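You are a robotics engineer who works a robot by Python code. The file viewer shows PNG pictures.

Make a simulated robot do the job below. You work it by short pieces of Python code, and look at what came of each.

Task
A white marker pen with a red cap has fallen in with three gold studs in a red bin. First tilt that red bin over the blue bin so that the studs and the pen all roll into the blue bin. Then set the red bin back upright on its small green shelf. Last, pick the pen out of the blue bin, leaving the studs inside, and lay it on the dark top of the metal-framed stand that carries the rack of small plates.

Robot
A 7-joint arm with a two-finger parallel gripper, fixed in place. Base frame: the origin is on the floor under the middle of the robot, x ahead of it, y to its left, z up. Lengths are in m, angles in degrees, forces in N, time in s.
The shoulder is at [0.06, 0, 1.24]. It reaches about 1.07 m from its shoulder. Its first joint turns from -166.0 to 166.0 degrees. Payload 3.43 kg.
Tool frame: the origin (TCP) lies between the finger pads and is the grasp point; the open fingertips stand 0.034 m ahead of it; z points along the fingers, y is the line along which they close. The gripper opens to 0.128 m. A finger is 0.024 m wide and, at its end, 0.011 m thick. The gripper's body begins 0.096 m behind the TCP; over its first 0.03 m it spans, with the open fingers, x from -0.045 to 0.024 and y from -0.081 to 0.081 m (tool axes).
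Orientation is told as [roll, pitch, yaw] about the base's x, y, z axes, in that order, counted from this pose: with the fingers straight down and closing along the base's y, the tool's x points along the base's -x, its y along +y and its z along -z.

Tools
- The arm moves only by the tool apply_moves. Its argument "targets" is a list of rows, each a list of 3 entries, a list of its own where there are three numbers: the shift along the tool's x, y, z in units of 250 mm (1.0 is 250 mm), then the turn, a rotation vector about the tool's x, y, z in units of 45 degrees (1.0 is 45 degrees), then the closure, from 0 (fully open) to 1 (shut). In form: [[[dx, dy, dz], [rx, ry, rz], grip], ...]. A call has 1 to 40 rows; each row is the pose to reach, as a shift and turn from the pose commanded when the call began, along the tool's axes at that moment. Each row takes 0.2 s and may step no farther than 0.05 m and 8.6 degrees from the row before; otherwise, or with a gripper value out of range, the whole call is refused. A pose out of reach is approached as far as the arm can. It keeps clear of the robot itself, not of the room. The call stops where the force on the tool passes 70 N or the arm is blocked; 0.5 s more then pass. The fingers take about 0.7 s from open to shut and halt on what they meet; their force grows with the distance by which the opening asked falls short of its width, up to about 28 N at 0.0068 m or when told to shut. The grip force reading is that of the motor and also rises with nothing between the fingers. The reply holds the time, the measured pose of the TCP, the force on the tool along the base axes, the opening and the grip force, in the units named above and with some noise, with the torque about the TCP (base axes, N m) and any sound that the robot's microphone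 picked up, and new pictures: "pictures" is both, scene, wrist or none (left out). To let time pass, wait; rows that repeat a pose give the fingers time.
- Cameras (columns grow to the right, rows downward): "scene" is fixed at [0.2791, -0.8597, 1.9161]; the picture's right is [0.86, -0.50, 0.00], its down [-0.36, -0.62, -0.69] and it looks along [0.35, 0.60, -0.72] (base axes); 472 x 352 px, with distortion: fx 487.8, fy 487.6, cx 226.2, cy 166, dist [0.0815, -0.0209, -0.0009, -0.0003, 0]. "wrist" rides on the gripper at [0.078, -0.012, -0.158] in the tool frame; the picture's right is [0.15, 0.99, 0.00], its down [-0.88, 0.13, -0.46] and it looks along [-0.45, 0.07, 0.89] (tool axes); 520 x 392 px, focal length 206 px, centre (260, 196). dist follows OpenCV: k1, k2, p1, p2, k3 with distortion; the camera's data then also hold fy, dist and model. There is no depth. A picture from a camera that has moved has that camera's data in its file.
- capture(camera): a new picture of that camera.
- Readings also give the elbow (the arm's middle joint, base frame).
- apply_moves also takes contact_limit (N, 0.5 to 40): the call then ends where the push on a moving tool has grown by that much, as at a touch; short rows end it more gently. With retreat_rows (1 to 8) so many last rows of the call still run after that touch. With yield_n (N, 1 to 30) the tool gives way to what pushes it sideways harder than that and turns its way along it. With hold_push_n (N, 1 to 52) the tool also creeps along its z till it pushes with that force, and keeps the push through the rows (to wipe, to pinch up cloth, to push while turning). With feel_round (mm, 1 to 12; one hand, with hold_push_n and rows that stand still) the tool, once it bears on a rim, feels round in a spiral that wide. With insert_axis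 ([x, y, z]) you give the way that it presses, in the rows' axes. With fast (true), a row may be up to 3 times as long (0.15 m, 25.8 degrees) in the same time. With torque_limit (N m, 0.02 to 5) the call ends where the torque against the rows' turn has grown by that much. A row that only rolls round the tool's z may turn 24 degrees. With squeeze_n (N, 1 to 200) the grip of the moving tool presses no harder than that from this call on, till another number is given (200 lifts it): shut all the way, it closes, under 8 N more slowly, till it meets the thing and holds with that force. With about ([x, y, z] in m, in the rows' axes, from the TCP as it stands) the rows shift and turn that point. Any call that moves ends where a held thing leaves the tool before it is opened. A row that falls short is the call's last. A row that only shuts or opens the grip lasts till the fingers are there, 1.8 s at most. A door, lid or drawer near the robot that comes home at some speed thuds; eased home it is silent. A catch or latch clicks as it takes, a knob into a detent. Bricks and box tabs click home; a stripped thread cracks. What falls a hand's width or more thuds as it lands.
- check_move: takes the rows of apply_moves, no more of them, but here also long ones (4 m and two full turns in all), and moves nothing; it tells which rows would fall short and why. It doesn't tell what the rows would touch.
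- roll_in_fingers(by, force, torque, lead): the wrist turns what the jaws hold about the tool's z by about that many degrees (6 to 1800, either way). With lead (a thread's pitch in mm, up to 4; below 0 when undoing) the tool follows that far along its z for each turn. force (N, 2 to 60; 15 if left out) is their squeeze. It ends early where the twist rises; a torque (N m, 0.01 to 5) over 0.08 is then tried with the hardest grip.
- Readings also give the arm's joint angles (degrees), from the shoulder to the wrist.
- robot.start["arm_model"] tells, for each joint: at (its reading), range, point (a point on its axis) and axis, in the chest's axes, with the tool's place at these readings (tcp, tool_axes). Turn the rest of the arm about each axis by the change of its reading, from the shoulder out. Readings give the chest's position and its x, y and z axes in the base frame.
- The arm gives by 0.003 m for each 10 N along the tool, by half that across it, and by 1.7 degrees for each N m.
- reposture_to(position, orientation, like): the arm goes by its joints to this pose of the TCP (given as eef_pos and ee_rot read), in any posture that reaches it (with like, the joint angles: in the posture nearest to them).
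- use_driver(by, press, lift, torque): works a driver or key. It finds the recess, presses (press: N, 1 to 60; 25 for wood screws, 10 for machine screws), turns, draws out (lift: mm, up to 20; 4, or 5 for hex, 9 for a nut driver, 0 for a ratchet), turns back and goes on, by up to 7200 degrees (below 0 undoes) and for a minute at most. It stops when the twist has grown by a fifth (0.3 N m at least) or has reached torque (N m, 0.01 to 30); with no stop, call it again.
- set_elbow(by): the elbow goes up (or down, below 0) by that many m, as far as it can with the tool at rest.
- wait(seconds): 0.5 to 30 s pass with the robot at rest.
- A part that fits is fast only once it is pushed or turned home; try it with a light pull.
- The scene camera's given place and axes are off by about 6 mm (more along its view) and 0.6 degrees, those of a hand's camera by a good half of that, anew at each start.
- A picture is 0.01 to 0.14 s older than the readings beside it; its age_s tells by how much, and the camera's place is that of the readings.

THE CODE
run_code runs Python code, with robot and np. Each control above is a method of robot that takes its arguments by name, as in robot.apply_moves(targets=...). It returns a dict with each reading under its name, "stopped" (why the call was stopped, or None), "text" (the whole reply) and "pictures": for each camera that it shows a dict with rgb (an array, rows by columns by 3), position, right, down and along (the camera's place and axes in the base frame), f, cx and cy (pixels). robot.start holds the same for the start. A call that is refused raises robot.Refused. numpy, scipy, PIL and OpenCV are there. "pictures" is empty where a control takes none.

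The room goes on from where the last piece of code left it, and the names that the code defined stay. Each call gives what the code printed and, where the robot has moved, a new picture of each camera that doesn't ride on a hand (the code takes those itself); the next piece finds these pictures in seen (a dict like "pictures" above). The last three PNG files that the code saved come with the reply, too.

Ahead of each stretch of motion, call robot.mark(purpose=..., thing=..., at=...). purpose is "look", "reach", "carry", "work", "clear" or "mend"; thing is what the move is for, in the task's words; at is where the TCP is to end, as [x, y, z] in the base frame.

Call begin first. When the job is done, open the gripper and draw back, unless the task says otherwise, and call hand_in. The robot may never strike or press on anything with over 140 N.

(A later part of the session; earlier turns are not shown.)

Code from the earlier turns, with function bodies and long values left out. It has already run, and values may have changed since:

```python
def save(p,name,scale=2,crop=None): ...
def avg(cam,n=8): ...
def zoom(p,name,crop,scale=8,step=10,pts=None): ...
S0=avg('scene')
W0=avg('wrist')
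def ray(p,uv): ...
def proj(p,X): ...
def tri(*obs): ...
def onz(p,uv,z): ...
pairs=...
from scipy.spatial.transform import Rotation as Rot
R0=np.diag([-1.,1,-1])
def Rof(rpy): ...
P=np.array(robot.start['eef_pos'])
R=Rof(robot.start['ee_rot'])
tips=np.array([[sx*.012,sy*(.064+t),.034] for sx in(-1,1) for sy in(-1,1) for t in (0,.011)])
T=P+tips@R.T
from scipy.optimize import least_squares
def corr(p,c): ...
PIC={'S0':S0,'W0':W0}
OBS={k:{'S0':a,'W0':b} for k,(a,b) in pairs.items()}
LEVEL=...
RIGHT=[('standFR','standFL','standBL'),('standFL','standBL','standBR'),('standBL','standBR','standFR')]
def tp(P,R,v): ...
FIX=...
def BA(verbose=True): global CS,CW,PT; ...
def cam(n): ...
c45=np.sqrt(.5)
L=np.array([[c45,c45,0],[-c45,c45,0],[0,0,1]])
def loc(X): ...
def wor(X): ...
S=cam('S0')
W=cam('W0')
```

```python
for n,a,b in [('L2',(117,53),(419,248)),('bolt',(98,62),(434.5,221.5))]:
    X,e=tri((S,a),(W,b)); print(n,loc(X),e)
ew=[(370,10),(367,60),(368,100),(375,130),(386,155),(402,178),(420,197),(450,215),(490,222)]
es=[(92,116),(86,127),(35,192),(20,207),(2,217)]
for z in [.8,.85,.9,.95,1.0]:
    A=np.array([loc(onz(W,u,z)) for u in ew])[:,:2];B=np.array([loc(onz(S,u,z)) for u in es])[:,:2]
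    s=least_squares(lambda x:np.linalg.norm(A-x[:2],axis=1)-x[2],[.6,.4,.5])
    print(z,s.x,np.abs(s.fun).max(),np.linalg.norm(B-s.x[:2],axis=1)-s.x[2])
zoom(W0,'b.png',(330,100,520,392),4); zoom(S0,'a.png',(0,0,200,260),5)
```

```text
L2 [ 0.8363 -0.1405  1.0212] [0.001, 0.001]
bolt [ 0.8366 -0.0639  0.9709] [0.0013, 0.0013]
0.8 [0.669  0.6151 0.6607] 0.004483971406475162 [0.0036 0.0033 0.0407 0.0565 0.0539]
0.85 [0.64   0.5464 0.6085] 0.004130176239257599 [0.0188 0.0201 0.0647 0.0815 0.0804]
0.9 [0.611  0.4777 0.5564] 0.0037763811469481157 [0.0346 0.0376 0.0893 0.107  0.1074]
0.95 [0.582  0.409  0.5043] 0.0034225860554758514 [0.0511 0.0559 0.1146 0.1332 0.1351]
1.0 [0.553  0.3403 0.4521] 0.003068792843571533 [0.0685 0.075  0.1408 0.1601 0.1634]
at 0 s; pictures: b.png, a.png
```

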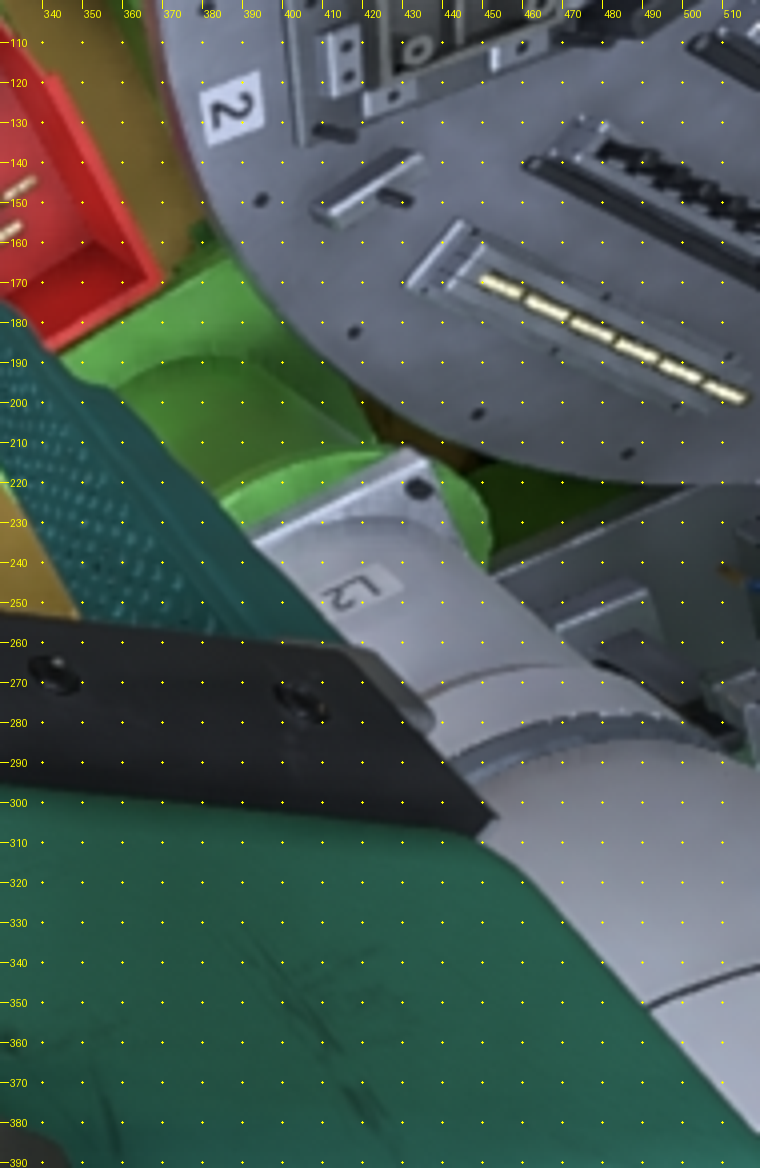

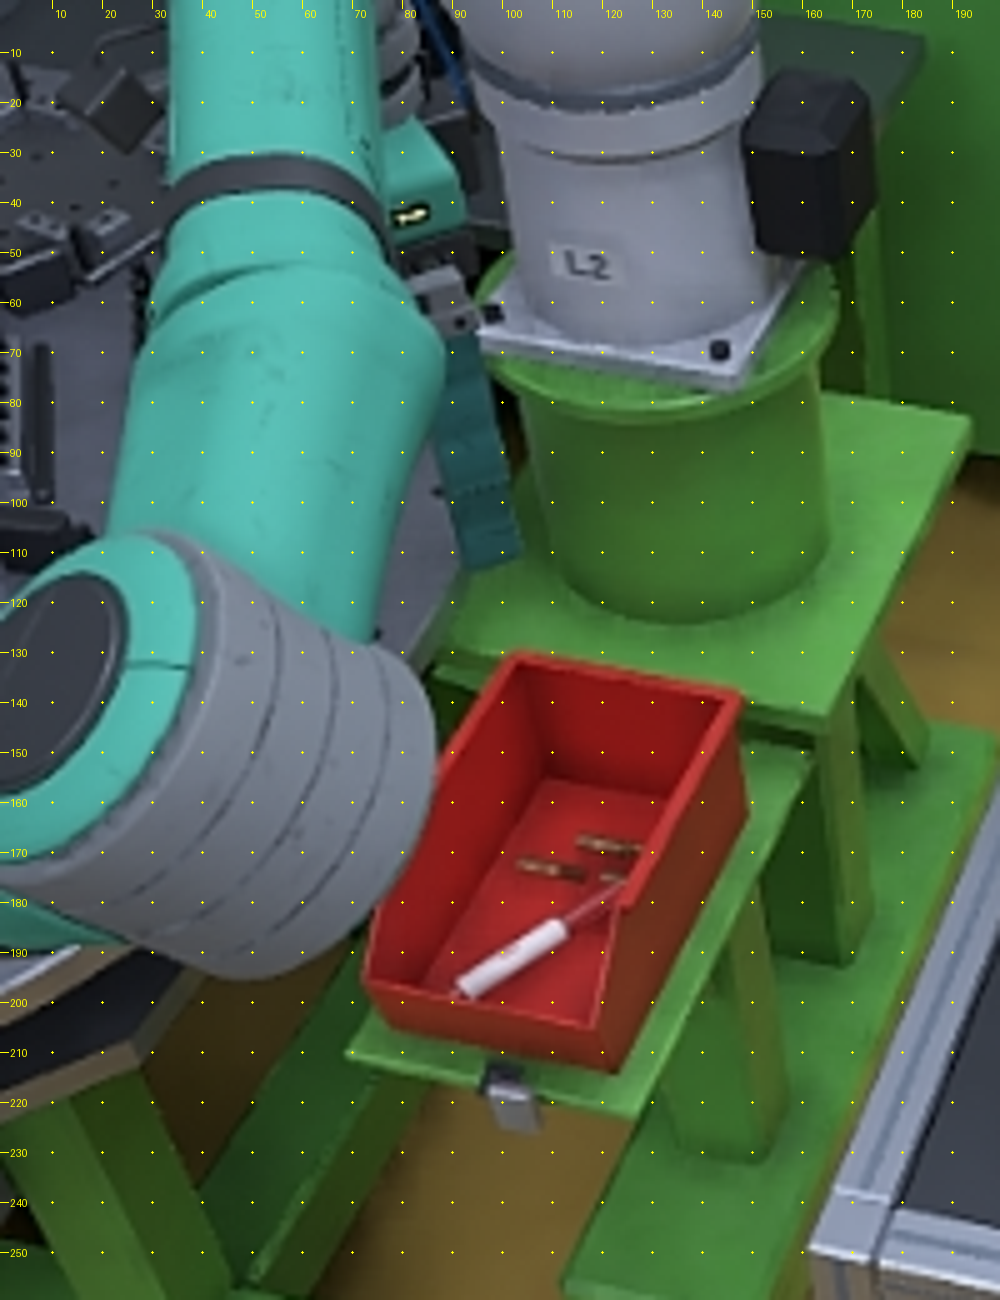

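```python
fl=[loc(onz(S,u,.955))[:2] for u in [(100,73),(112,79),(125,81),(140,80),(152,75),(166,60)]]+[loc(onz(W,u,.955))[:2] for u in [(383,225),(400,216),(420,212.5),(448,222),(452,235)]]
s=least_squares(lambda x:np.linalg.norm(np.array(fl)-x[:2],axis=1)-x[2],[.9,-.15,.13]);print('flange',s.x,s.fun)
for uv in [(350,253),(383,254),(350,215)]:
    o,d=ray(W,uv);o=R.T@(o-P);d=R.T@d;print('finger face',o+d*(.064-o[1])/d[1])
from scipy.spatial.transform import Slerp, RotationSpline
from scipy.interpolate import PchipInterpolator, CubicSpline
A_,L_,Z_=L[0],L[1],L[2]
def rot(ax,deg): return Rot.from_rotvec(np.array(ax)*np.radians(deg)).as_matrix()
CMD=[np.array([0.4697,0.0417,1.276]),Rof([0,0,0])]
def torows(poses,base=None):
    P0,Rb=base or CMD
    return [[(Rb.T@(p-P0)/.25).tolist(),(Rot.from_matrix(Rb.T@r).as_rotvec(degrees=True)/45).tolist(),float(np.clip(g,0,1))] for p,r,g in poses]
def resample(dense,ds=.04,da=7.,ramp=2.):
    Pp=np.array([d[0] for d in dense]);Rr=Rot.from_matrix([d[1] for d in dense]);G=np.array([d[2] for d in dense])
    c=np.maximum(np.linalg.norm(np.diff(Pp,axis=0),axis=1)/ds,np.degrees((Rr[:-1].inv()*Rr[1:]).magnitude())/da)+1e-9
    s=np.r_[0,np.cumsum(c)];n=int(np.ceil(s[-1]+ramp))
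    while True:
        k=np.arange(n)+.5;v=np.minimum(1,np.minimum(k,n-k)/max(ramp,1e-6))
        if v.sum()>=s[-1]:break
        n+=1
    t=np.minimum(np.cumsum(v)/v.sum()*s[-1],s[-1]);sl=Slerp(s,Rr)
    return [(np.array([np.interp(u,s,Pp[:,i]) for i in range(3)]),sl(u).as_matrix(),np.interp(u,s,G)) for u in t]
def through(way,n=200):
    Pp=loc(np.array([w[0] for w in way]));Rr=Rot.from_matrix([w[1] for w in way]);G=[w[2] for w in way]
    c=np.maximum(np.linalg.norm(np.diff(Pp,axis=0),axis=1)/.04,np.degrees((Rr[:-1].inv()*Rr[1:]).magnitude())/7)+1e-6
    s=np.r_[0,np.cumsum(c)];t=np.linspace(0,s[-1],n)
    rv=(Rr*Rr[0].inv()).as_rotvec()
    p=wor(PchipInterpolator(s,Pp)(t));r=(Rot.from_rotvec(PchipInterpolator(s,rv)(t))*Rr[0]).as_matrix();g=PchipInterpolator(s,G)(t)
    return list(zip(p,r,g))
GR=[0.]
def go(poses,**kw):
    kw.setdefault('pictures','none')
    r=robot.apply_moves(targets=torows(poses),**kw)
    if r['stopped'] is None: CMD[0],CMD[1]=poses[-1][0].copy(),poses[-1][1].copy()
    else: CMD[0],CMD[1]=np.array(r['eef_pos']),Rof(r['ee_rot'])
    GR[0]=poses[-1][2]
    print(r['text']);print('loc',loc(r['eef_pos']),'err',np.array(r['eef_pos'])-CMD[0],Rot.from_matrix(Rof(r['ee_rot'])@CMD[1].T).as_rotvec(degrees=True))
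    return r
def here(): return (CMD[0].copy(),CMD[1].copy(),GR[0])
Rg=rot(A_,25)@Rof([0,0,-45]); print('tool z',loc(Rg[:,2]),'tool x',loc(Rg[:,0]))
Pg=wor([.6975,-.185,.765]); Ppre=Pg-Rg[:,2]*.10-A_*.015
def binR(yaw,tilt): return rot(Z_,yaw)@rot(L_,-tilt)
lip0=wor([.445,-.185,.7455])
def pose_lip(lip,yaw,tilt):
    B=binR(yaw,tilt);return (wor(lip)+B@(Pg-lip0),B@Rg,1)
test=[(Ppre,Rg,.6),(Pg,Rg,.6),pose_lip([.40,-.2,.9],0,0),pose_lip([.40,-.4,1.0],-30,0),pose_lip([.485,-.66,.98],-90,10),pose_lip([.485,-.66,.93],-90,60),pose_lip([.485,-.67,.90],-90,90),pose_lip([.485,-.67,.90],-90,115)]
for t in test: print(loc(t[0]),loc(t[1][:,2]),np.linalg.norm(t[0]-.251*t[1][:,2]-[.06,0,1.24]))
print(robot.check_move(targets=torows(test))['text'])
```

```text
flange [ 0.9016 -0.1493  0.1229] [-0.0042 -0.0027 -0.0009  0.0022 -0.0018 -0.0004  0.003   0.0027  0.0005
  0.0014  0.0003]
finger face [-0.0107  0.064  -0.0533]
finger face [ 0.011   0.064  -0.0774]
finger face [ 0.0086  0.064  -0.0364]
tool z [ 0.      0.4226 -0.9063] tool x [0.     0.9063 0.4226]
[ 0.6825 -0.2273  0.8556] [ 0.      0.4226 -0.9063] 0.7203732045044857
[ 0.6975 -0.185   0.765 ] [ 0.      0.4226 -0.9063] 0.743110463195589
[ 0.6525 -0.2     0.9195] [ 0.      0.4226 -0.9063] 0.6710839262631147
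[ 0.6187 -0.5262  1.0195] [ 0.2113  0.366  -0.9063] 0.7779535285144653
[ 0.485  -0.9053  1.043 ] [ 0.4226 -0.1574 -0.8925] 0.8898691893658938
[ 0.485  -0.7694  1.1584] [ 0.4226 -0.7849 -0.4532] 0.6285617784628341
[ 0.485  -0.6505  1.1525] [ 0.4226 -0.9063 -0.    ] 0.5154949945275701
[ 0.485  -0.5456  1.1206] [ 0.4226 -0.8214  0.383 ] 0.4979022595262817
would fall short: row 5, 6, 7, 8 (row 5: the arm is stretched; short by 0.177 m and 27.0 degrees; another posture of the arm reaches the last pose)
at 0 s; pictures: scene
```

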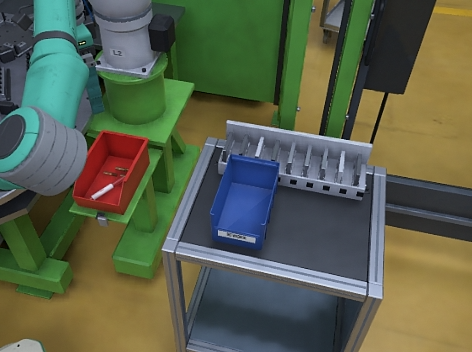

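```python
def pose_tcp(p,yaw,tilt): return (wor(p),binR(yaw,tilt)@Rg,1)
test=[(Ppre,Rg,.6),(Pg,Rg,.6),pose_tcp([.65,-.21,.92],0,0),pose_tcp([.62,-.42,1.05],-25,0),pose_tcp([.52,-.66,1.07],-70,5),pose_tcp([.485,-.735,1.13],-90,35),pose_lip([.485,-.665,.925],-90,65),pose_lip([.485,-.67,.90],-90,90),pose_lip([.485,-.67,.90],-90,115)]
print(robot.check_move(targets=torows(test))['text'])
AM=robot.start['arm_model'];CH=np.array(robot.start['chest position'])
def fk(q):
    Rr=np.eye(3);t=np.zeros(3);pts=[];axs=[]
    for i in range(7):
        p=np.array(AM['point'][i]);a=np.array(AM['axis'][i]);a/=np.linalg.norm(a)
        pts.append(Rr@p+t+CH);axs.append(Rr@a)
        Q=rot(a,q[i]-AM['at'][i]);t=t+Rr@(p-Q@p);Rr=Rr@Q
    return Rr@AM['tcp']+t+CH,Rr@np.array(AM['tool_axes']).T,np.array(pts),np.array(axs)
def ik(q,p,r):
    q=np.array(q,float)
    for _ in range(20):
        pp,rr,pts,axs=fk(q);e=np.r_[p-pp,Rot.from_matrix(r@rr.T).as_rotvec()]
        J=np.r_[np.cross(axs,pp-pts).T,axs.T];q+=np.degrees(J.T@np.linalg.solve(J@J.T+1e-4*np.eye(6),e))
    return q
q=AM['at']
for i,(p,r,g) in enumerate(resample(through([here()]+test[:2]))+resample(through(test[1:]))):
    q=ik(q,p,r)
    if i%2==0: print(i,loc(p),np.round(q),loc(fk(q)[2][3]))
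```

```text
would fall short: row 8, 9 (row 8: joint 5 at its end (1 is at the shoulder); short by 0.054 m and 15.0 degrees; another posture of the arm reaches the last pose)
0 [ 0.3694 -0.3026  1.2705] [  54.  113.  -64.  116.  -57.  101. -108.] [ 0.018  -0.4357  1.4267]
2 [ 0.4224 -0.3012  1.2299] [  47.  112.  -73.  110.  -58.   97. -101.] [ 0.0669 -0.4422  1.4123]
4 [ 0.4797 -0.2969  1.1798] [ 40. 109. -81. 104. -59.  93. -95.] [ 0.1195 -0.4464  1.385 ]
6 [ 0.5328 -0.2895  1.1255] [ 33. 104. -87.  97. -61.  88. -89.] [ 0.1672 -0.4456  1.3497]
8 [ 0.5805 -0.279   1.067 ] [ 28.  99. -92.  91. -62.  84. -85.] [ 0.2092 -0.4393  1.3096]
10 [ 0.6217 -0.2656  1.0042] [ 23.  94. -95.  84. -64.  80. -82.] [ 0.2459 -0.4273  1.2669]
12 [ 0.6551 -0.2493  0.9376] [ 18.  89. -98.  77. -65.  77. -82.] [ 0.2776 -0.4094  1.2233]
14 [ 0.6793 -0.2307  0.8678] [  13.   83. -101.   71.  -68.   73.  -83.] [ 0.3045 -0.386   1.1804]
16 [ 0.6936 -0.2026  0.7986] [   8.   78. -103.   65.  -70.   69.  -85.] [ 0.3266 -0.3581  1.1401]
18 [ 0.6975 -0.185   0.765 ] [   6.   75. -104.   63.  -71.   67.  -85.] [ 0.3354 -0.3429  1.1206]
20 [ 0.6853 -0.1865  0.803 ] [   9.   78. -103.   69.  -71.   68.  -81.] [ 0.3216 -0.3636  1.1439]
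22 [ 0.6617 -0.198   0.8785] [  15.   84. -101.   79.  -69.   71.  -77.] [ 0.2944 -0.395   1.1895]
24 [ 0.6437 -0.2281  0.9492] [ 19.  89. -98.  83. -65.  74. -75.] [ 0.2667 -0.4164  1.2305]
26 [ 0.6357 -0.2898  0.9989] [ 24.  93. -96.  81. -62.  77. -74.] [ 0.2367 -0.4325  1.2578]
28 [ 0.6288 -0.3613  1.0337] [ 28.  95. -94.  76. -60.  79. -73.] [ 0.2112 -0.443   1.2757]
30 [ 0.6157 -0.4376  1.0524] [ 31.  96. -94.  70. -59.  80. -71.] [ 0.1873 -0.4513  1.2846]
32 [ 0.5889 -0.5125  1.0583] [ 36.  97. -94.  67. -60.  77. -66.] [ 0.1525 -0.4615  1.289 ]
34 [ 0.5564 -0.5845  1.062 ] [ 40.  98. -95.  66. -61.  73. -60.] [ 0.1172 -0.4686  1.2936]
36 [ 0.5239 -0.6516  1.0683] [ 44.  99. -97.  64. -63.  68. -52.] [ 0.0885 -0.4716  1.3013]
38 [ 0.5018 -0.6963  1.0888] [ 48. 103. -99.  70. -69.  59. -40.] [ 0.0578 -0.4687  1.33  ]
40 [ 0.4892 -0.7212  1.1127] [  51.  109. -105.   79.  -81.   48.  -25.] [ 0.0378 -0.4577  1.3728]
42 [ 0.485  -0.7382  1.1345] [  51.  116. -112.   87. -100.   40.   -4.] [ 0.0387 -0.4423  1.4137]
44 [ 0.485  -0.7497  1.1538] [  51.  118. -115.   92. -125.   40.   15.] [ 0.041  -0.4364  1.4268]
46 [ 0.485  -0.7536  1.1621] [  51.  115. -115.   97. -149.   48.   26.] [ 0.037  -0.4453  1.4066]
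48 [ 0.485  -0.7018  1.158 ] [  50.  112. -117.  107. -168.   66.   34.] [ 0.0407 -0.4537  1.3848]
50 [ 0.485  -0.6337  1.1495] [  46.  109. -122.  116. -182.   86.   35.] [ 0.0696 -0.4606  1.3605]
52 [ 0.485  -0.575   1.1321] [  39.  105. -131.  118. -195.  104.   33.] [ 0.1148 -0.4639  1.3251]
54 [ 0.485  -0.5456  1.1206] [  36.  102. -135.  117. -201.  112.   31.] [ 0.1414 -0.4621  1.305 ]
at 0 s; pictures: scene
```

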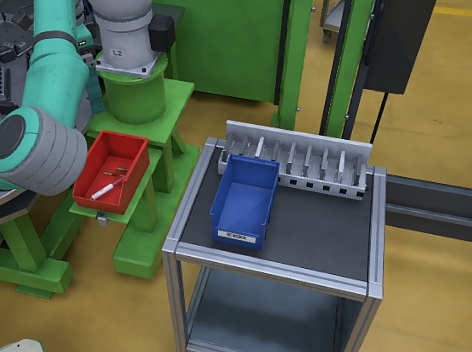

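```python
def mk(lean):
    global Rg,Ppre
    Rg=rot(A_,lean)@Rof([0,0,-45]);Ppre=Pg-Rg[:,2]*.10-A_*.015
def trial(lean,yaw,show=False):
    mk(lean)
    f=loc(rot(Z_,yaw)@(-A_));c=np.array([.485,-.648,0])
    test=[(Ppre,Rg,.6),(Pg,Rg,.6),pose_tcp([.65,-.21,.92],0,0),pose_tcp([.62,-.42,1.05],yaw*.3,0),pose_tcp(c-f*.07+[0,.05,1.09],yaw*.8,15),pose_tcp(c-f*.085+[0,0,1.14],yaw,40),pose_lip(c-f*.015+[0,0,.925],yaw,65)]+[pose_lip(c-f*.02+[0,0,.9],yaw,t) for t in (80,90,100,110,120)]
    txt=robot.check_move(targets=torows(test))['text']
    q=AM['at'];Q=[]
    for p,r,g in resample(through([here()]+test[:2]))+resample(through(test[1:])): q=ik(q,p,r);Q.append(q)
    Q=np.array(Q);print(lean,yaw,txt,'| min',np.round(Q.min(0)[3:]),'max',np.round(Q.max(0)[3:]),'step',np.abs(np.diff(Q,axis=0)).max().round())
for lean in (0,20,40):
    for yaw in (15,0,-20,-40,-60,-75,-90,-110): trial(lean,yaw)
```

```text
0 15 every row is in reach | min [  61.  -88.   55. -180.] max [116. -29. 101. -57.] step 7.0
0 0 every row is in reach | min [  69.  -88.   37. -178.] max [116. -39. 101. -57.] step 8.0
0 -20 every row is in reach | min [  69. -146.  -25. -108.] max [116. -57. 101. -57.] step 14.0
0 -40 every row is in reach | min [  69. -246.   -5. -108.] max [119. -57. 101.  -2.] step 17.0
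0 -60 would fall short: row 8, 9, 10, 11, 12 (row 8: joint 5 at its end (1 is at the shoulder); short by 0.016 m and 4.0 degrees; another posture of the arm reaches the last pose) | min [  70. -227.   45. -108.] max [121. -57. 107.  31.] step 14.0
0 -75 would fall short: row 10, 11, 12 (row 10: the arm would meet the robot's body; short by 0.037 m and 9.0 degrees; another posture of the arm reaches the last pose) | min [  71. -188.   55. -108.] max [116. -57. 130.  49.] step 11.0
0 -90 would fall short: row 11, 12 (row 11: joint 3, 6 at its end (1 is at the shoulder); short by 0.018 m and 4.0 degrees; another posture of the arm reaches the last pose) | min [  71. -156.   64. -108.] max [116. -57. 132.  59.] step 9.0
0 -110 would fall short: row 11, 12 (row 11: joint 3, 6 at its end (1 is at the shoulder); short by 0.034 m and 10.0 degrees; another posture of the arm reaches the last pose) | min [  70. -131.   65. -108.] max [116. -57. 127.  54.] step 7.0
20 15 would fall short: row 12 (row 12: joint 6, 7 at its end (1 is at the shoulder); short by 0.045 m and 10.0 degrees; no clear posture reaches the last pose from here; it does with the tool turned by [26.0, 5.0, -15.0] degrees about the base axes) | min [  14.  -75.   66. -192.] max [116. -22. 115. -72.] step 12.0
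20 0 every row is in reach | min [  41.  -75.   65. -186.] max [116. -30. 101. -72.] step 6.0
20 -20 every row is in reach | min [  50.  -75.   39. -184.] max [116. -44. 101. -72.] step 9.0
20 -40 every row is in reach | min [  57. -149.  -21. -108.] max [116. -57. 101. -64.] step 21.0
20 -60 every row is in reach | min [  65. -250.    5. -108.] max [120. -57. 101.  -6.] step 18.0
20 -75 would fall short: row 8, 9, 10, 11, 12 (row 8: joint 5 at its end (1 is at the shoulder); short by 0.024 m and 7.0 degrees; another posture of the arm reaches the last pose) | min [  66. -234.   37. -108.] max [121. -57. 101.  19.] step 14.0
20 -90 would fall short: row 9, 10, 11, 12 (row 9: the arm would meet the robot's body; short by 0.032 m and 8.0 degrees; another posture of the arm reaches the last pose) | min [  66. -195.   46. -108.] max [117. -57. 123.  39.] step 11.0
20 -110 would fall short: row 11, 12 (row 11: joint 3, 6 at its end (1 is at the shoulder); short by 0.007 m and 2.0 degrees; another posture of the arm reaches the last pose) | min [  66. -154.   53. -108.] max [116. -57. 125.  49.] step 9.0
40 15 would fall short: row 5, 6, 7, 8, 9, 10, 11, 12 (row 5: joint 6 at its end (1 is at the shoulder); short by 0.087 m and 8.0 degrees; no clear posture reaches the last pose from here) | min [ -97. -146.   73. -249.] max [129. -25. 151. -77.] step 131.0
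40 0 would fall short: row 5, 6, 7, 8, 11, 12 (row 5: the arm is stretched; short by 0.07 m and 6.0 degrees; another posture of the arm reaches the last pose) | min [ -82.  -79.   73. -197.] max [116. -51. 130. -86.] step 175.0
40 -20 would fall short: row 5, 6 (row 5: the arm is stretched; short by 0.023 m and 2.0 degrees; another posture of the arm reaches the last pose) | min [ -52.  -59.   73. -221.] max [116. -17. 136. -86.] step 20.0
40 -40 would fall short: row 12 (row 12: joint 7 at its end (1 is at the shoulder); short by 0.005 m and 1.0 degrees; another posture of the arm reaches the last pose) | min [  38.  -59.   38. -186.] max [116. -50. 101. -86.] step 10.0
40 -60 every row is in reach | min [  51. -150.  -11. -108.] max [116. -50. 101. -69.] step 24.0
40 -75 every row is in reach | min [  51. -220.   10. -108.] max [120. -50. 101. -21.] step 20.0
40 -90 would fall short: row 8, 9, 10, 11, 12 (row 8: joint 5 at its end (1 is at the shoulder); short by 0.019 m and 5.0 degrees; another posture of the arm reaches the last pose) | min [  51. -232.   22. -108.] max [121. -51. 101.  16.] step 20.0
40 -110 would fall short: row 8, 9, 10, 11, 12 (row 8: the arm would meet the robot's body; short by 0.006 m and 2.0 degrees; another posture of the arm reaches the last pose) | min [  51. -183.   26. -108.] max [116. -52. 116.  45.] step 18.0
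at 0 s; pictures: scene
```

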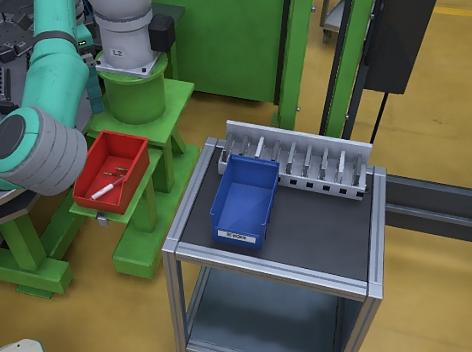

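```python
Pg=wor([.6975,-.185,.762])
for lean in (30,35):
    for yaw in (-50,-55,-60,-65,-70,-75): trial(lean,yaw)
```

```text
30 -50 every row is in reach | min [  55. -149.  -17. -108.] max [116. -56. 101. -68.] step 23.0
30 -55 every row is in reach | min [  58. -174.   -9. -108.] max [116. -56. 101. -49.] step 23.0
30 -60 every row is in reach | min [  59. -197.   -3. -108.] max [118. -56. 101. -33.] step 25.0
30 -65 every row is in reach | min [  59. -219.    2. -108.] max [119. -56. 101. -22.] step 20.0
30 -70 every row is in reach | min [  59. -246.   17. -108.] max [121. -56. 101.  -9.] step 17.0
30 -75 every row is in reach | min [  59. -246.   27. -108.] max [121. -56. 101.   4.] step 17.0
35 -50 would fall short: row 12 (row 12: joint 7 at its end (1 is at the shoulder); short by 0.007 m and 2.0 degrees; another posture of the arm reaches the last pose) | min [  52.  -85.    8. -183.] max [116. -53. 101. -83.] step 18.0
35 -55 every row is in reach | min [  55. -148.  -14. -108.] max [116. -53. 101. -70.] step 23.0
35 -60 every row is in reach | min [  55. -174.   -6. -108.] max [116. -53. 101. -49.] step 23.0
35 -65 every row is in reach | min [  55. -198.   -1. -108.] max [118. -53. 101. -32.] step 25.0
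35 -70 every row is in reach | min [  55. -219.    6. -108.] max [120. -53. 101. -22.] step 20.0
35 -75 every row is in reach | min [  55. -243.   21. -108.] max [121. -53. 101.  -9.] step 19.0
at 0 s; pictures: scene
```

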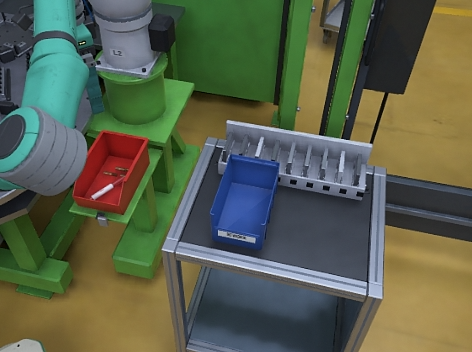

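```python
mk(35); Ppre=Pg-Rg[:,2]*.115-A_*.012
robot.mark(purpose='reach',thing='red bin',at=Pg.tolist())
r=go(resample(through([here(),(Ppre,Rg,.62)])))
PIC['W1']=avg('wrist');PIC['S1']=avg('scene');P1,R1=np.array(r['eef_pos']),Rof(r['ee_rot'])
save(PIC['W1'],'a.png',2.5);save(PIC['S1'],'b.png',3)
```

```text
time: 3.7
eef_pos: [0.6611, 0.3072, 0.856]
ee_rot: [0.2, 34.7, -44.8]
wrist_force: [0.3, -0.1, 0.2]
wrist_torque: [0.02, -0.04, 0.0]
gripper_width: 0.0496
finger_force: 0.1
joint angles: [12.2, 77.2, -94.9, 59.1, -63.2, 79.3, -93.7]
elbow: [0.4823, -0.0508, 1.1392]
joints allow a turn about the tool's z of: [290.0, -80.0]
chest position: [0.0597, 0.0006, 1.2398]
chest axes: [[1.0, 0.0, 0.0], [0.0, 1.0, 0.0], [0.0, 0.0, 1.0]]
loc [ 0.6847 -0.2502  0.856 ] err [-0.0011 -0.0001 -0.0002] [-0.0955 -0.3284  0.0857]
at 4 s; pictures: scene, a.png, b.png
```

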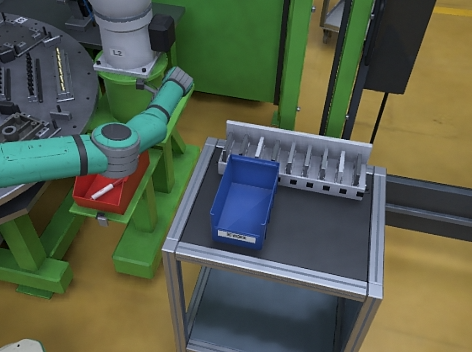

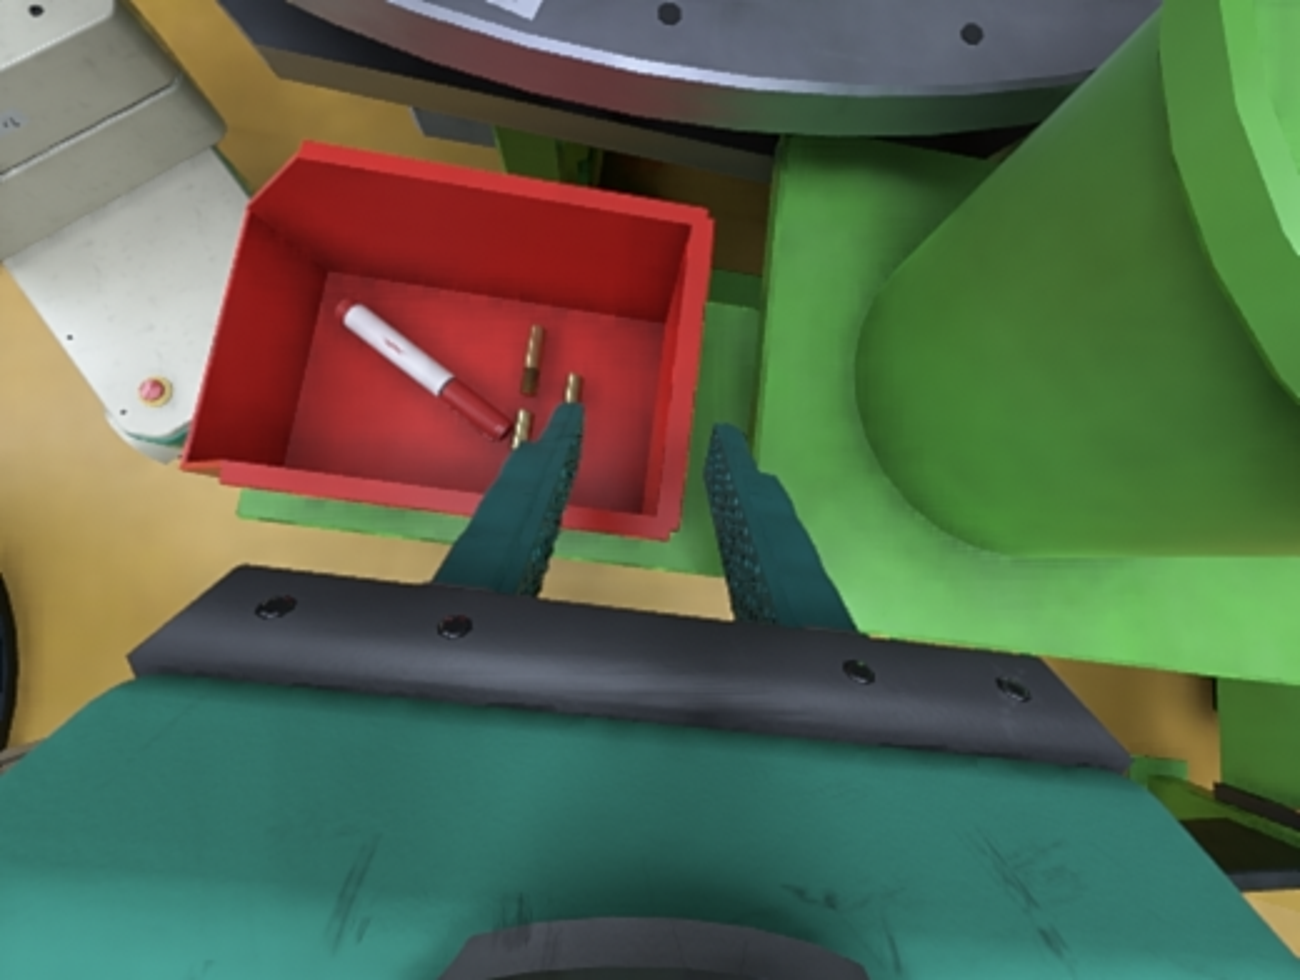

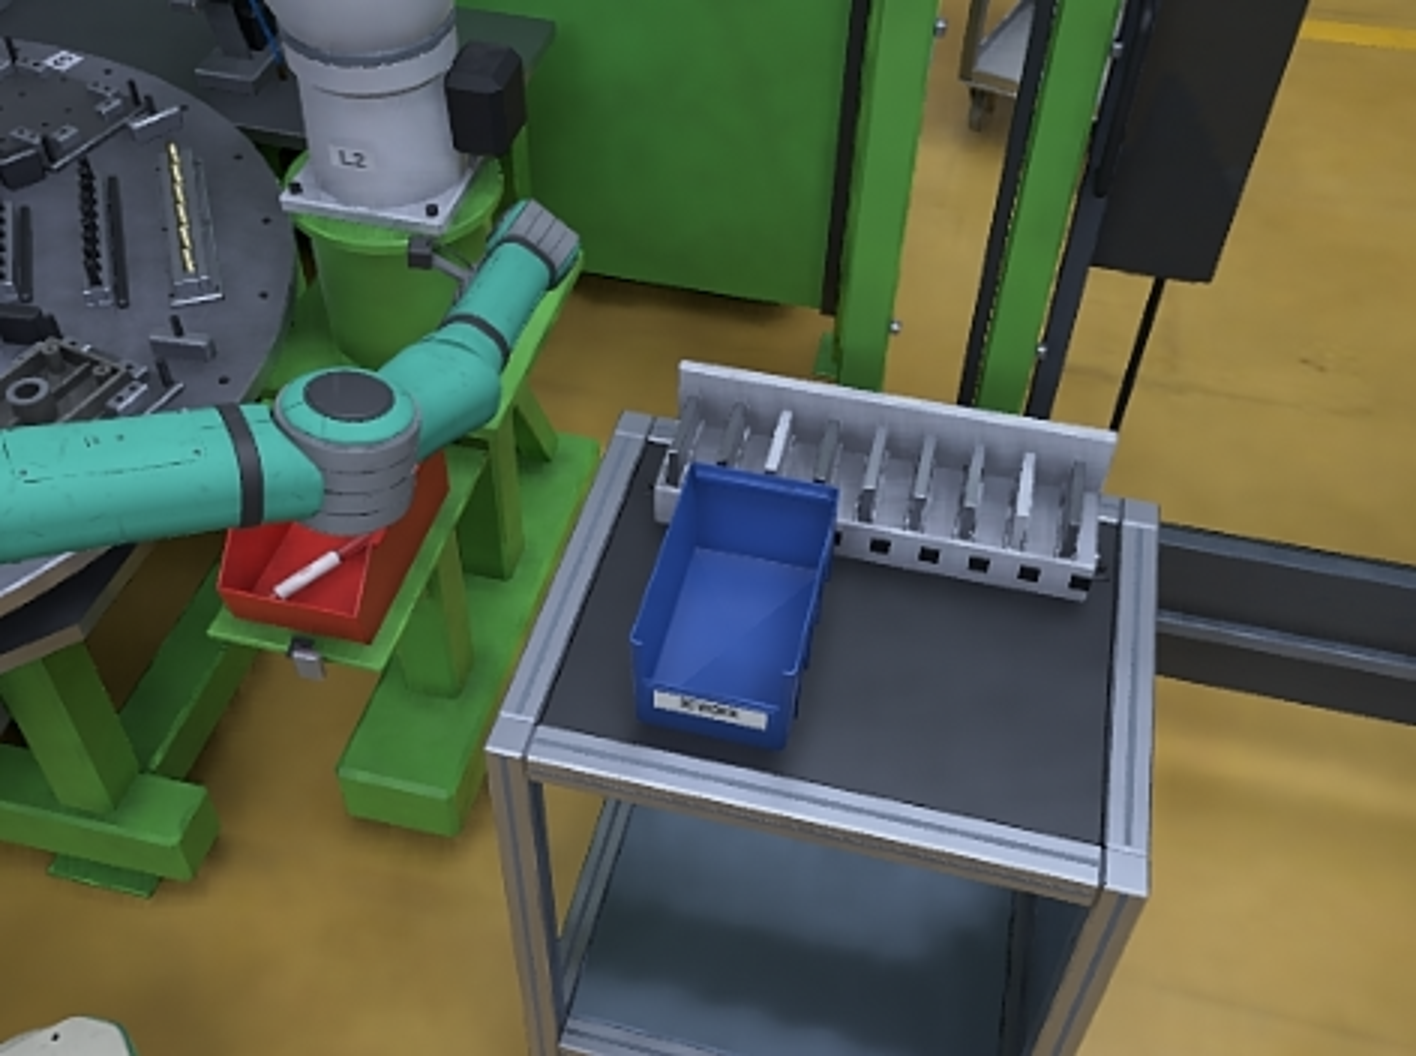

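```python
W1=cam('W1');pp=proj(W1,np.array([PT[k] for k in ['lipR','lipL','backL','rimfrontR','shelfR','floorBL','penend','pencap','stud']]))
zoom(PIC['W1'],'a.png',(60,45,200,220),7,pts=pp);zoom(PIC['W1'],'b.png',(180,60,320,235),7,pts=pp)
```

```text
at 4 s; pictures: a.png, b.png
```

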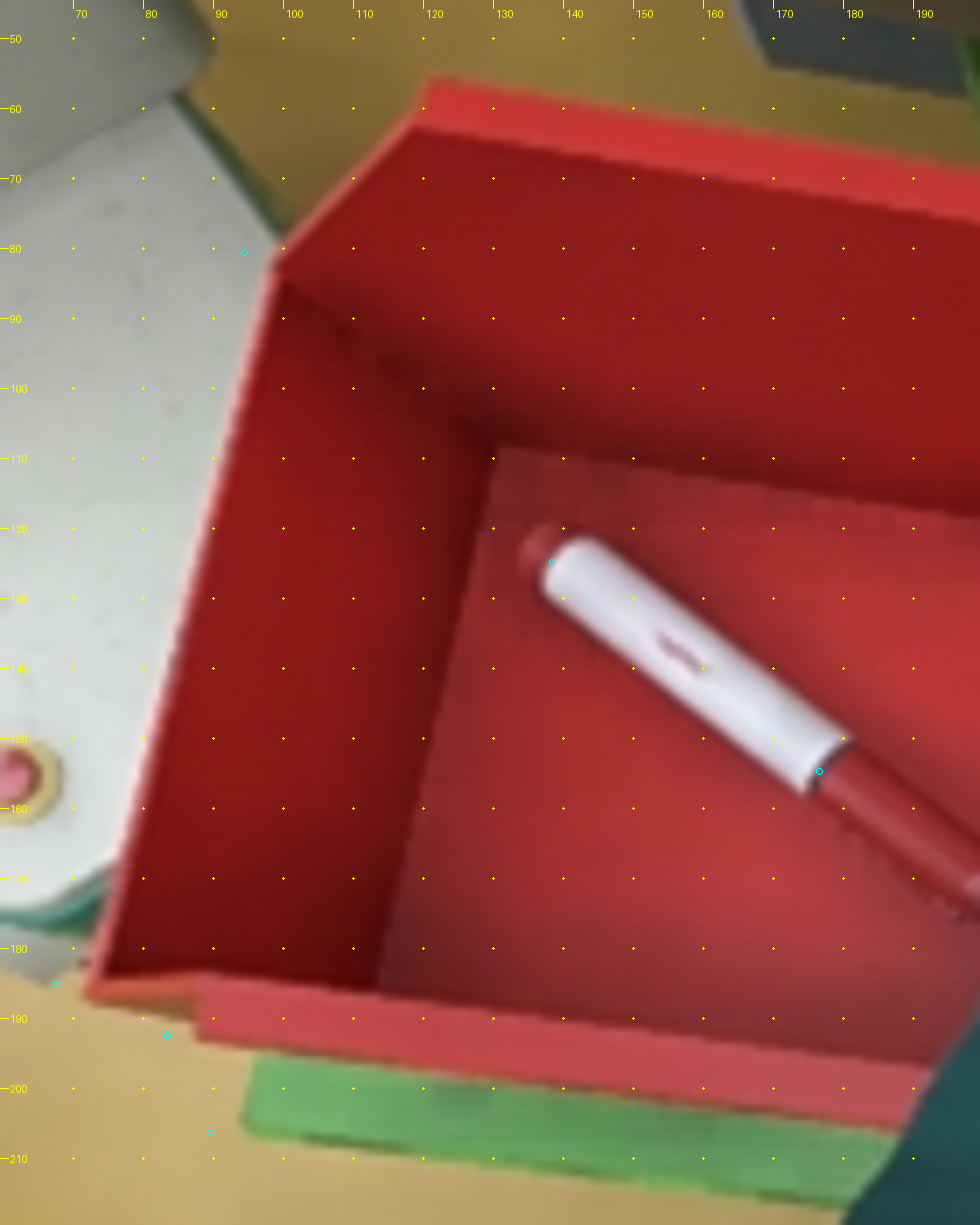

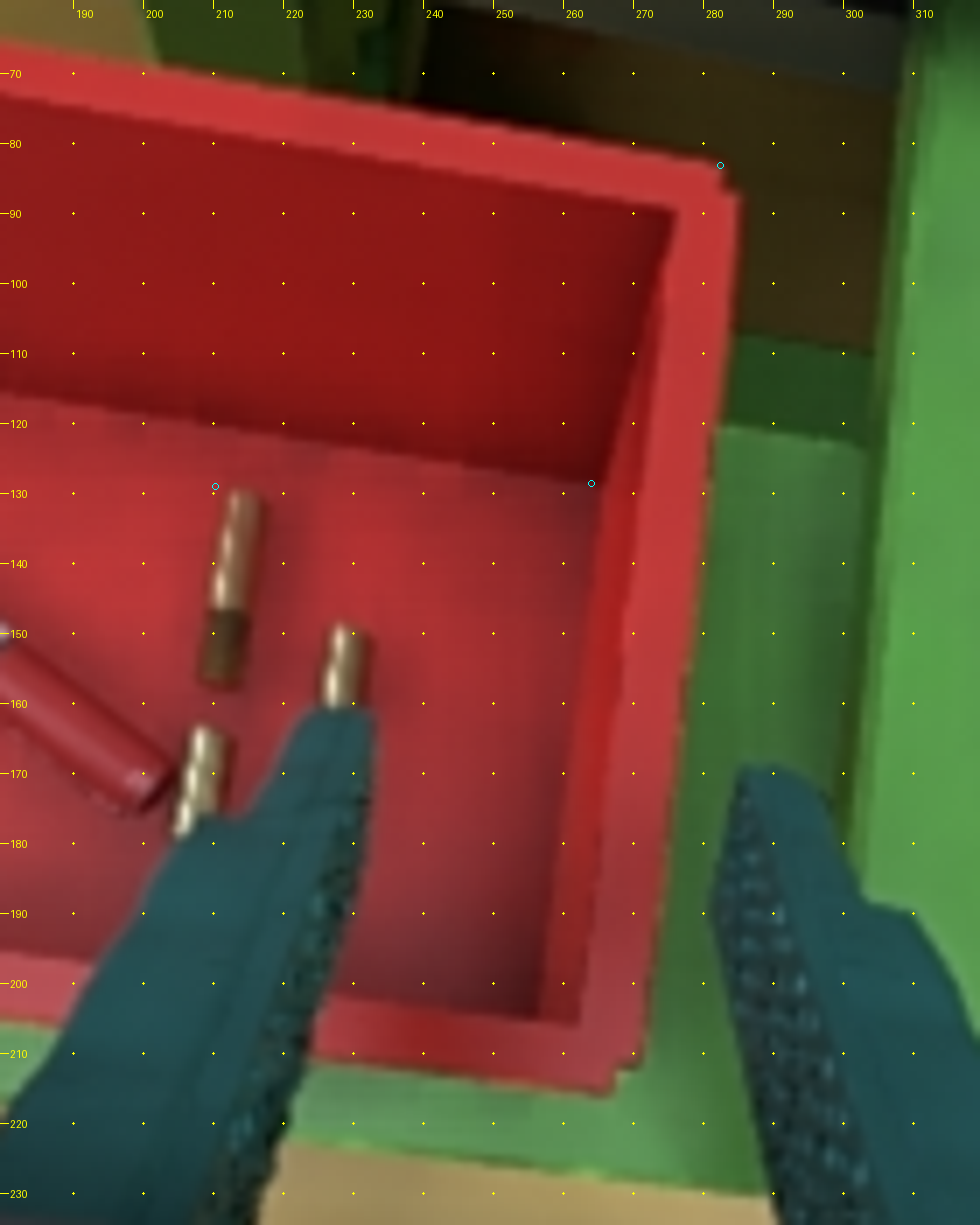

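```python
for k,uv in {'lipR':(71.5,187),'lipL':(98.5,81),'backL':(284,84),'rimfrontR':(87.3,193),'shelfR':(93.5,206.5),'floorBL':(265.5,129),'penend':(140,125),'pencap':(177.7,154),'stud':(215,130)}.items(): OBS[k]['W1']=uv
OBS['rimfrontL']={'W0':(343.5,117.5),'W1':(120.7,55.5)}
OBS['backLin']={'W0':(366.3,169),'W1':(276.3,89.5),'S0':(103.3,132.7)}
OBS['backRin']={'W1':(262,206),'S0':(144,140)}
OBS['floorFL']={'W0':(323,105.5),'W1':(130.5,108)}
OBS['hole1']={'W0':(395,149.3),'W1':(267.5,5.3),'S1':(74,126.3)}
OBS['hole2']={'W0':(418,182.5),'W1':(388.5,13.2),'S1':(87.3,97.8)}
LEVEL[3]=['backL','rimfrontR','rimfrontL','backLin','backRin'];LEVEL+= [['floorBL','floorFL'],['hole1','hole2']]
FIX+=[('W1',tp(P1,R1,[.012,-.0248,.034]),(232.7,161)),('W1',tp(P1,R1,[.012,.0248,.034]),(285.3,168.5))]
BA(False)
for k in PT: print(k,loc(PT[k]),{n:np.round(proj(cam(n),PT[k])[0]-uv,1).tolist() for n,uv in OBS[k].items()})
print([np.round(proj(cam(n),Y)[0]-uv,1).tolist() for n,Y,uv in FIX])
zr=PT['backLin'][2];W1=cam('W1')
for uv in [(276.3,89.5),(262,206),(285.3,88),(271,211),(269,150),(278.2,150)]: print(uv,loc(onz(W1,uv,zr)))
for uv in [(134.5,121),(202,172.5),(181,150.5),(174.5,158),(215,130),(210.5,158),(208.5,150),(214.7,150)]: print(uv,loc(onz(W1,uv,PT['floorBL'][2]+.008)))
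```

```text
cost 13.22136491490143 165 [ 0.0022 -0.0013  0.0018  0.0013  0.0154  0.006 ] [ 0.0008  0.0007 -0.0004 -0.0019  0.0059  0.0014]
lipR [ 0.4478 -0.2602  0.7409] {'S0': [0.5, 0.1], 'W0': [-0.3, 0.2], 'W1': [0.0, -0.3]}
lipL [ 0.4483 -0.1068  0.7408] {'S0': [-0.1, -0.1], 'W0': [0.5, -0.1], 'W1': [-0.1, 0.2]}
backL [ 0.7062 -0.0993  0.7914] {'S0': [-0.5, 0.1], 'W0': [-0.4, 0.1], 'W1': [0.1, 0.0]}
rimfrontR [ 0.5049 -0.2683  0.7916] {'S0': [0.0, 0.2], 'W0': [0.1, 0.0], 'W1': [0.0, -0.0]}
shelfR [ 0.4368 -0.283   0.6763] {'S0': [-0.0, -0.2], 'W0': [-0.1, -0.0], 'W1': [-0.0, -0.0]}
shelfL [ 0.4358 -0.0851  0.6764] {'S0': [0.1, 0.4], 'W0': [0.3, 0.2]}
floorBL [ 0.6964 -0.1107  0.6839] {'S0': [0.3, -0.2], 'W0': [-0.1, -0.5], 'W1': [0.1, -0.0]}
penend [ 0.4907 -0.143   0.6943] {'S0': [-0.2, -0.0], 'W0': [0.0, 0.2], 'W1': [-0.1, 0.1]}
pencap [ 0.5582 -0.1828  0.6944] {'S0': [-0.3, -0.4], 'W0': [-0.1, -0.6], 'W1': [0.1, 0.3]}
stud [ 0.6099 -0.1291  0.6883] {'S0': [0.4, 0.0], 'W0': [0.4, -0.1], 'W1': [-0.1, 0.0]}
standFL [ 0.3042 -0.4521  0.7763] {'S0': [-0.2, -0.3], 'W0': [-0.4, 0.3]}
standFLin [ 0.3436 -0.4884  0.7764] {'S0': [0.3, -0.1], 'W0': [0.2, -0.4]}
standBL [ 0.7818 -0.4536  0.7763] {'S0': [-0.1, -0.0], 'W0': [0.2, 0.0]}
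standBLin [ 0.743  -0.4897  0.7764] {'S0': [0.2, 0.1], 'W0': [0.2, -0.1]}
blueBL [ 0.6028 -0.5753  0.8927] {'S0': [-0.2, 0.3], 'W0': [0.0, 0.3]}
rackFLtop [ 0.6224 -0.531   0.8262] {'S0': [-0.1, 0.2], 'W0': [0.0, 0.2]}
rackFLbot [ 0.6259 -0.5314  0.7735] {'S0': [0.1, -0.1], 'W0': [-0.0, -0.1]}
standFR [ 0.3031 -1.0483  0.7764] {'S0': [0.0, 0.1]}
standBR [ 0.7803 -1.0496  0.7764] {'S0': [-0.1, 0.1]}
rimfrontL [ 0.5053 -0.0994  0.7913] {'W0': [-0.1, 0.1], 'W1': [-0.0, -0.0]}
backLin [ 0.6968 -0.109   0.7913] {'W0': [0.3, 0.1], 'W1': [-0.2, 0.2], 'S0': [-0.3, -0.5]}
backRin [ 0.6964 -0.2579  0.7913] {'W1': [-0.1, -0.2], 'S0': [0.5, -0.2]}
floorFL [ 0.4641 -0.1113  0.6839] {'W0': [-0.0, 0.0], 'W1': [-0.0, -0.0]}
hole1 [ 0.6722 -0.0216  0.8178] {'W0': [-0.3, 0.2], 'W1': [0.1, -0.2], 'S1': [0.0, 0.3]}
hole2 [0.8242 0.0017 0.8181] {'W0': [0.2, -0.0], 'W1': [0.0, 0.1], 'S1': [-0.1, 0.2]}
[[0.0, 0.1], [-0.1, -0.6], [0.2, 0.3], [-0.1, 0.6], [0.3, 0.3], [-0.3, 0.6], [1.2, -1.0], [-1.4, -1.4]]
(276.3, 89.5) [ 0.697  -0.1086  0.7913]
(262, 206) [ 0.6965 -0.258   0.7913]
(285.3, 88) [ 0.7083 -0.1044  0.7913]
(271, 211) [ 0.7077 -0.2625  0.7913]
(269, 150) [ 0.6969 -0.1892  0.7913]
(278.2, 150) [ 0.7081 -0.1875  0.7913]
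(134.5, 121) [ 0.4796 -0.1365  0.6919]
(202, 172.5) [ 0.6007 -0.2068  0.6919]
(181, 150.5) [ 0.5614 -0.1748  0.6919]
(174.5, 158) [ 0.5533 -0.189   0.6919]
(215, 130) [ 0.6107 -0.1306  0.6919]
(210.5, 158) [ 0.6106 -0.1803  0.6919]
(208.5, 150) [ 0.6053 -0.1672  0.6919]
(214.7, 150) [ 0.6154 -0.1656  0.6919]
at 4 s; pictures: none, as the robot has not moved
```

```python
print('pedestal foot',loc(onz(W1,(342,150),.70)))
Pg=wor([.7028,-.172,.758]);lip0=wor([.448,-.1835,.741])
mid=Pg-Rg[:,2]*.065
path=resample(through([here(),(mid,Rg,.62),(Pg,Rg,.62)]),ds=.025)
r=go(path+[(Pg,Rg,1)])
PIC['W2']=avg('wrist');P2,R2=np.array(r['eef_pos']),Rof(r['ee_rot'])
save(PIC['W2'],'a.png',2.5)
```

```text
pedestal foot [ 0.8322 -0.135   0.7   ]
time: 7.1
eef_pos: [0.6188, 0.3749, 0.7552]
ee_rot: [0.0, 34.9, -45.0]
wrist_force: [0.5, 0.1, -0.2]
wrist_torque: [-0.1, -0.08, 0.01]
gripper_width: 0.0115
finger_force: 27.6
joint angles: [4.8, 69.7, -96.9, 54.4, -66.4, 71.7, -93.7]
elbow: [0.466, 0.0084, 1.0858]
joints allow a turn about the tool's z of: [290.0, -80.0]
chest position: [0.0598, 0.0006, 1.2398]
chest axes: [[1.0, 0.0, 0.0], [0.0, 1.0, 0.0], [0.0, 0.0, 1.0]]
loc [ 0.7027 -0.1725  0.7552] err [ 0.0002 -0.0004 -0.0028] [-0.0707 -0.0707  0.    ]
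at 7 s; pictures: scene, a.png
```

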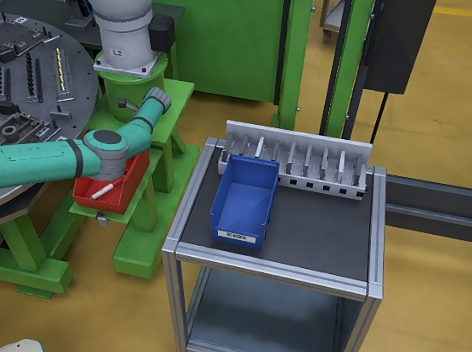

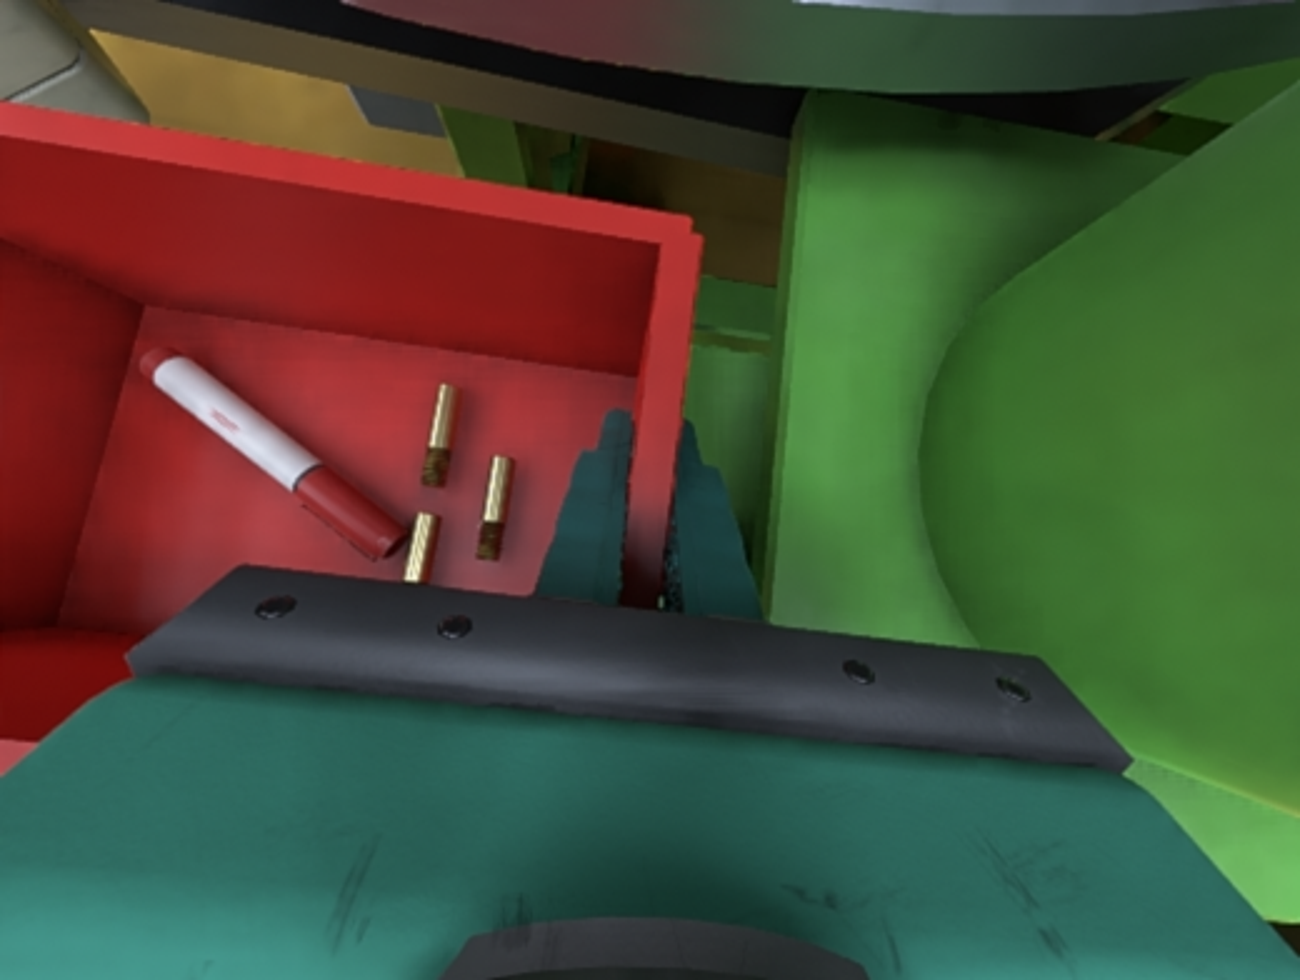

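```python
robot.mark(purpose='carry',thing='red bin',at=wor([.53,-.70,1.12]).tolist())
r=go(resample(through([here(),(Pg+[0,0,.04],Rg,1),pose_tcp([.675,-.22,.92],-3,0)]),ds=.03))
PIC['W3']=avg('wrist');P3,R3=np.array(r['eef_pos']),Rof(r['ee_rot'])
save(PIC['W3'],'a.png',2.5);save(avg('scene'),'b.png',3)
```

```text
time: 8.9
eef_pos: [0.6332, 0.3228, 0.9189]
ee_rot: [0.1, 34.8, -47.9]
wrist_force: [0.2, -0.2, -0.5]
wrist_torque: [0.0, -0.02, 0.02]
gripper_width: 0.0003
finger_force: 21.2
joint angles: [16.0, 81.6, -94.1, 71.9, -62.1, 76.4, -81.8]
elbow: [0.4822, -0.0817, 1.1745]
joints allow a turn about the tool's z of: [280.0, -90.0]
chest position: [0.0598, 0.0005, 1.2398]
chest axes: [[1.0, 0.0, 0.0], [0.0, 1.0, 0.0], [0.0, 0.0, 1.0]]
stopped in row 8: the held thing left the tool; the commanded pose is now the measured one
loc [ 0.676  -0.2195  0.9189] err [0. 0. 0.] [0. 0. 0.]
at 9 s; pictures: scene, a.png, b.png
```

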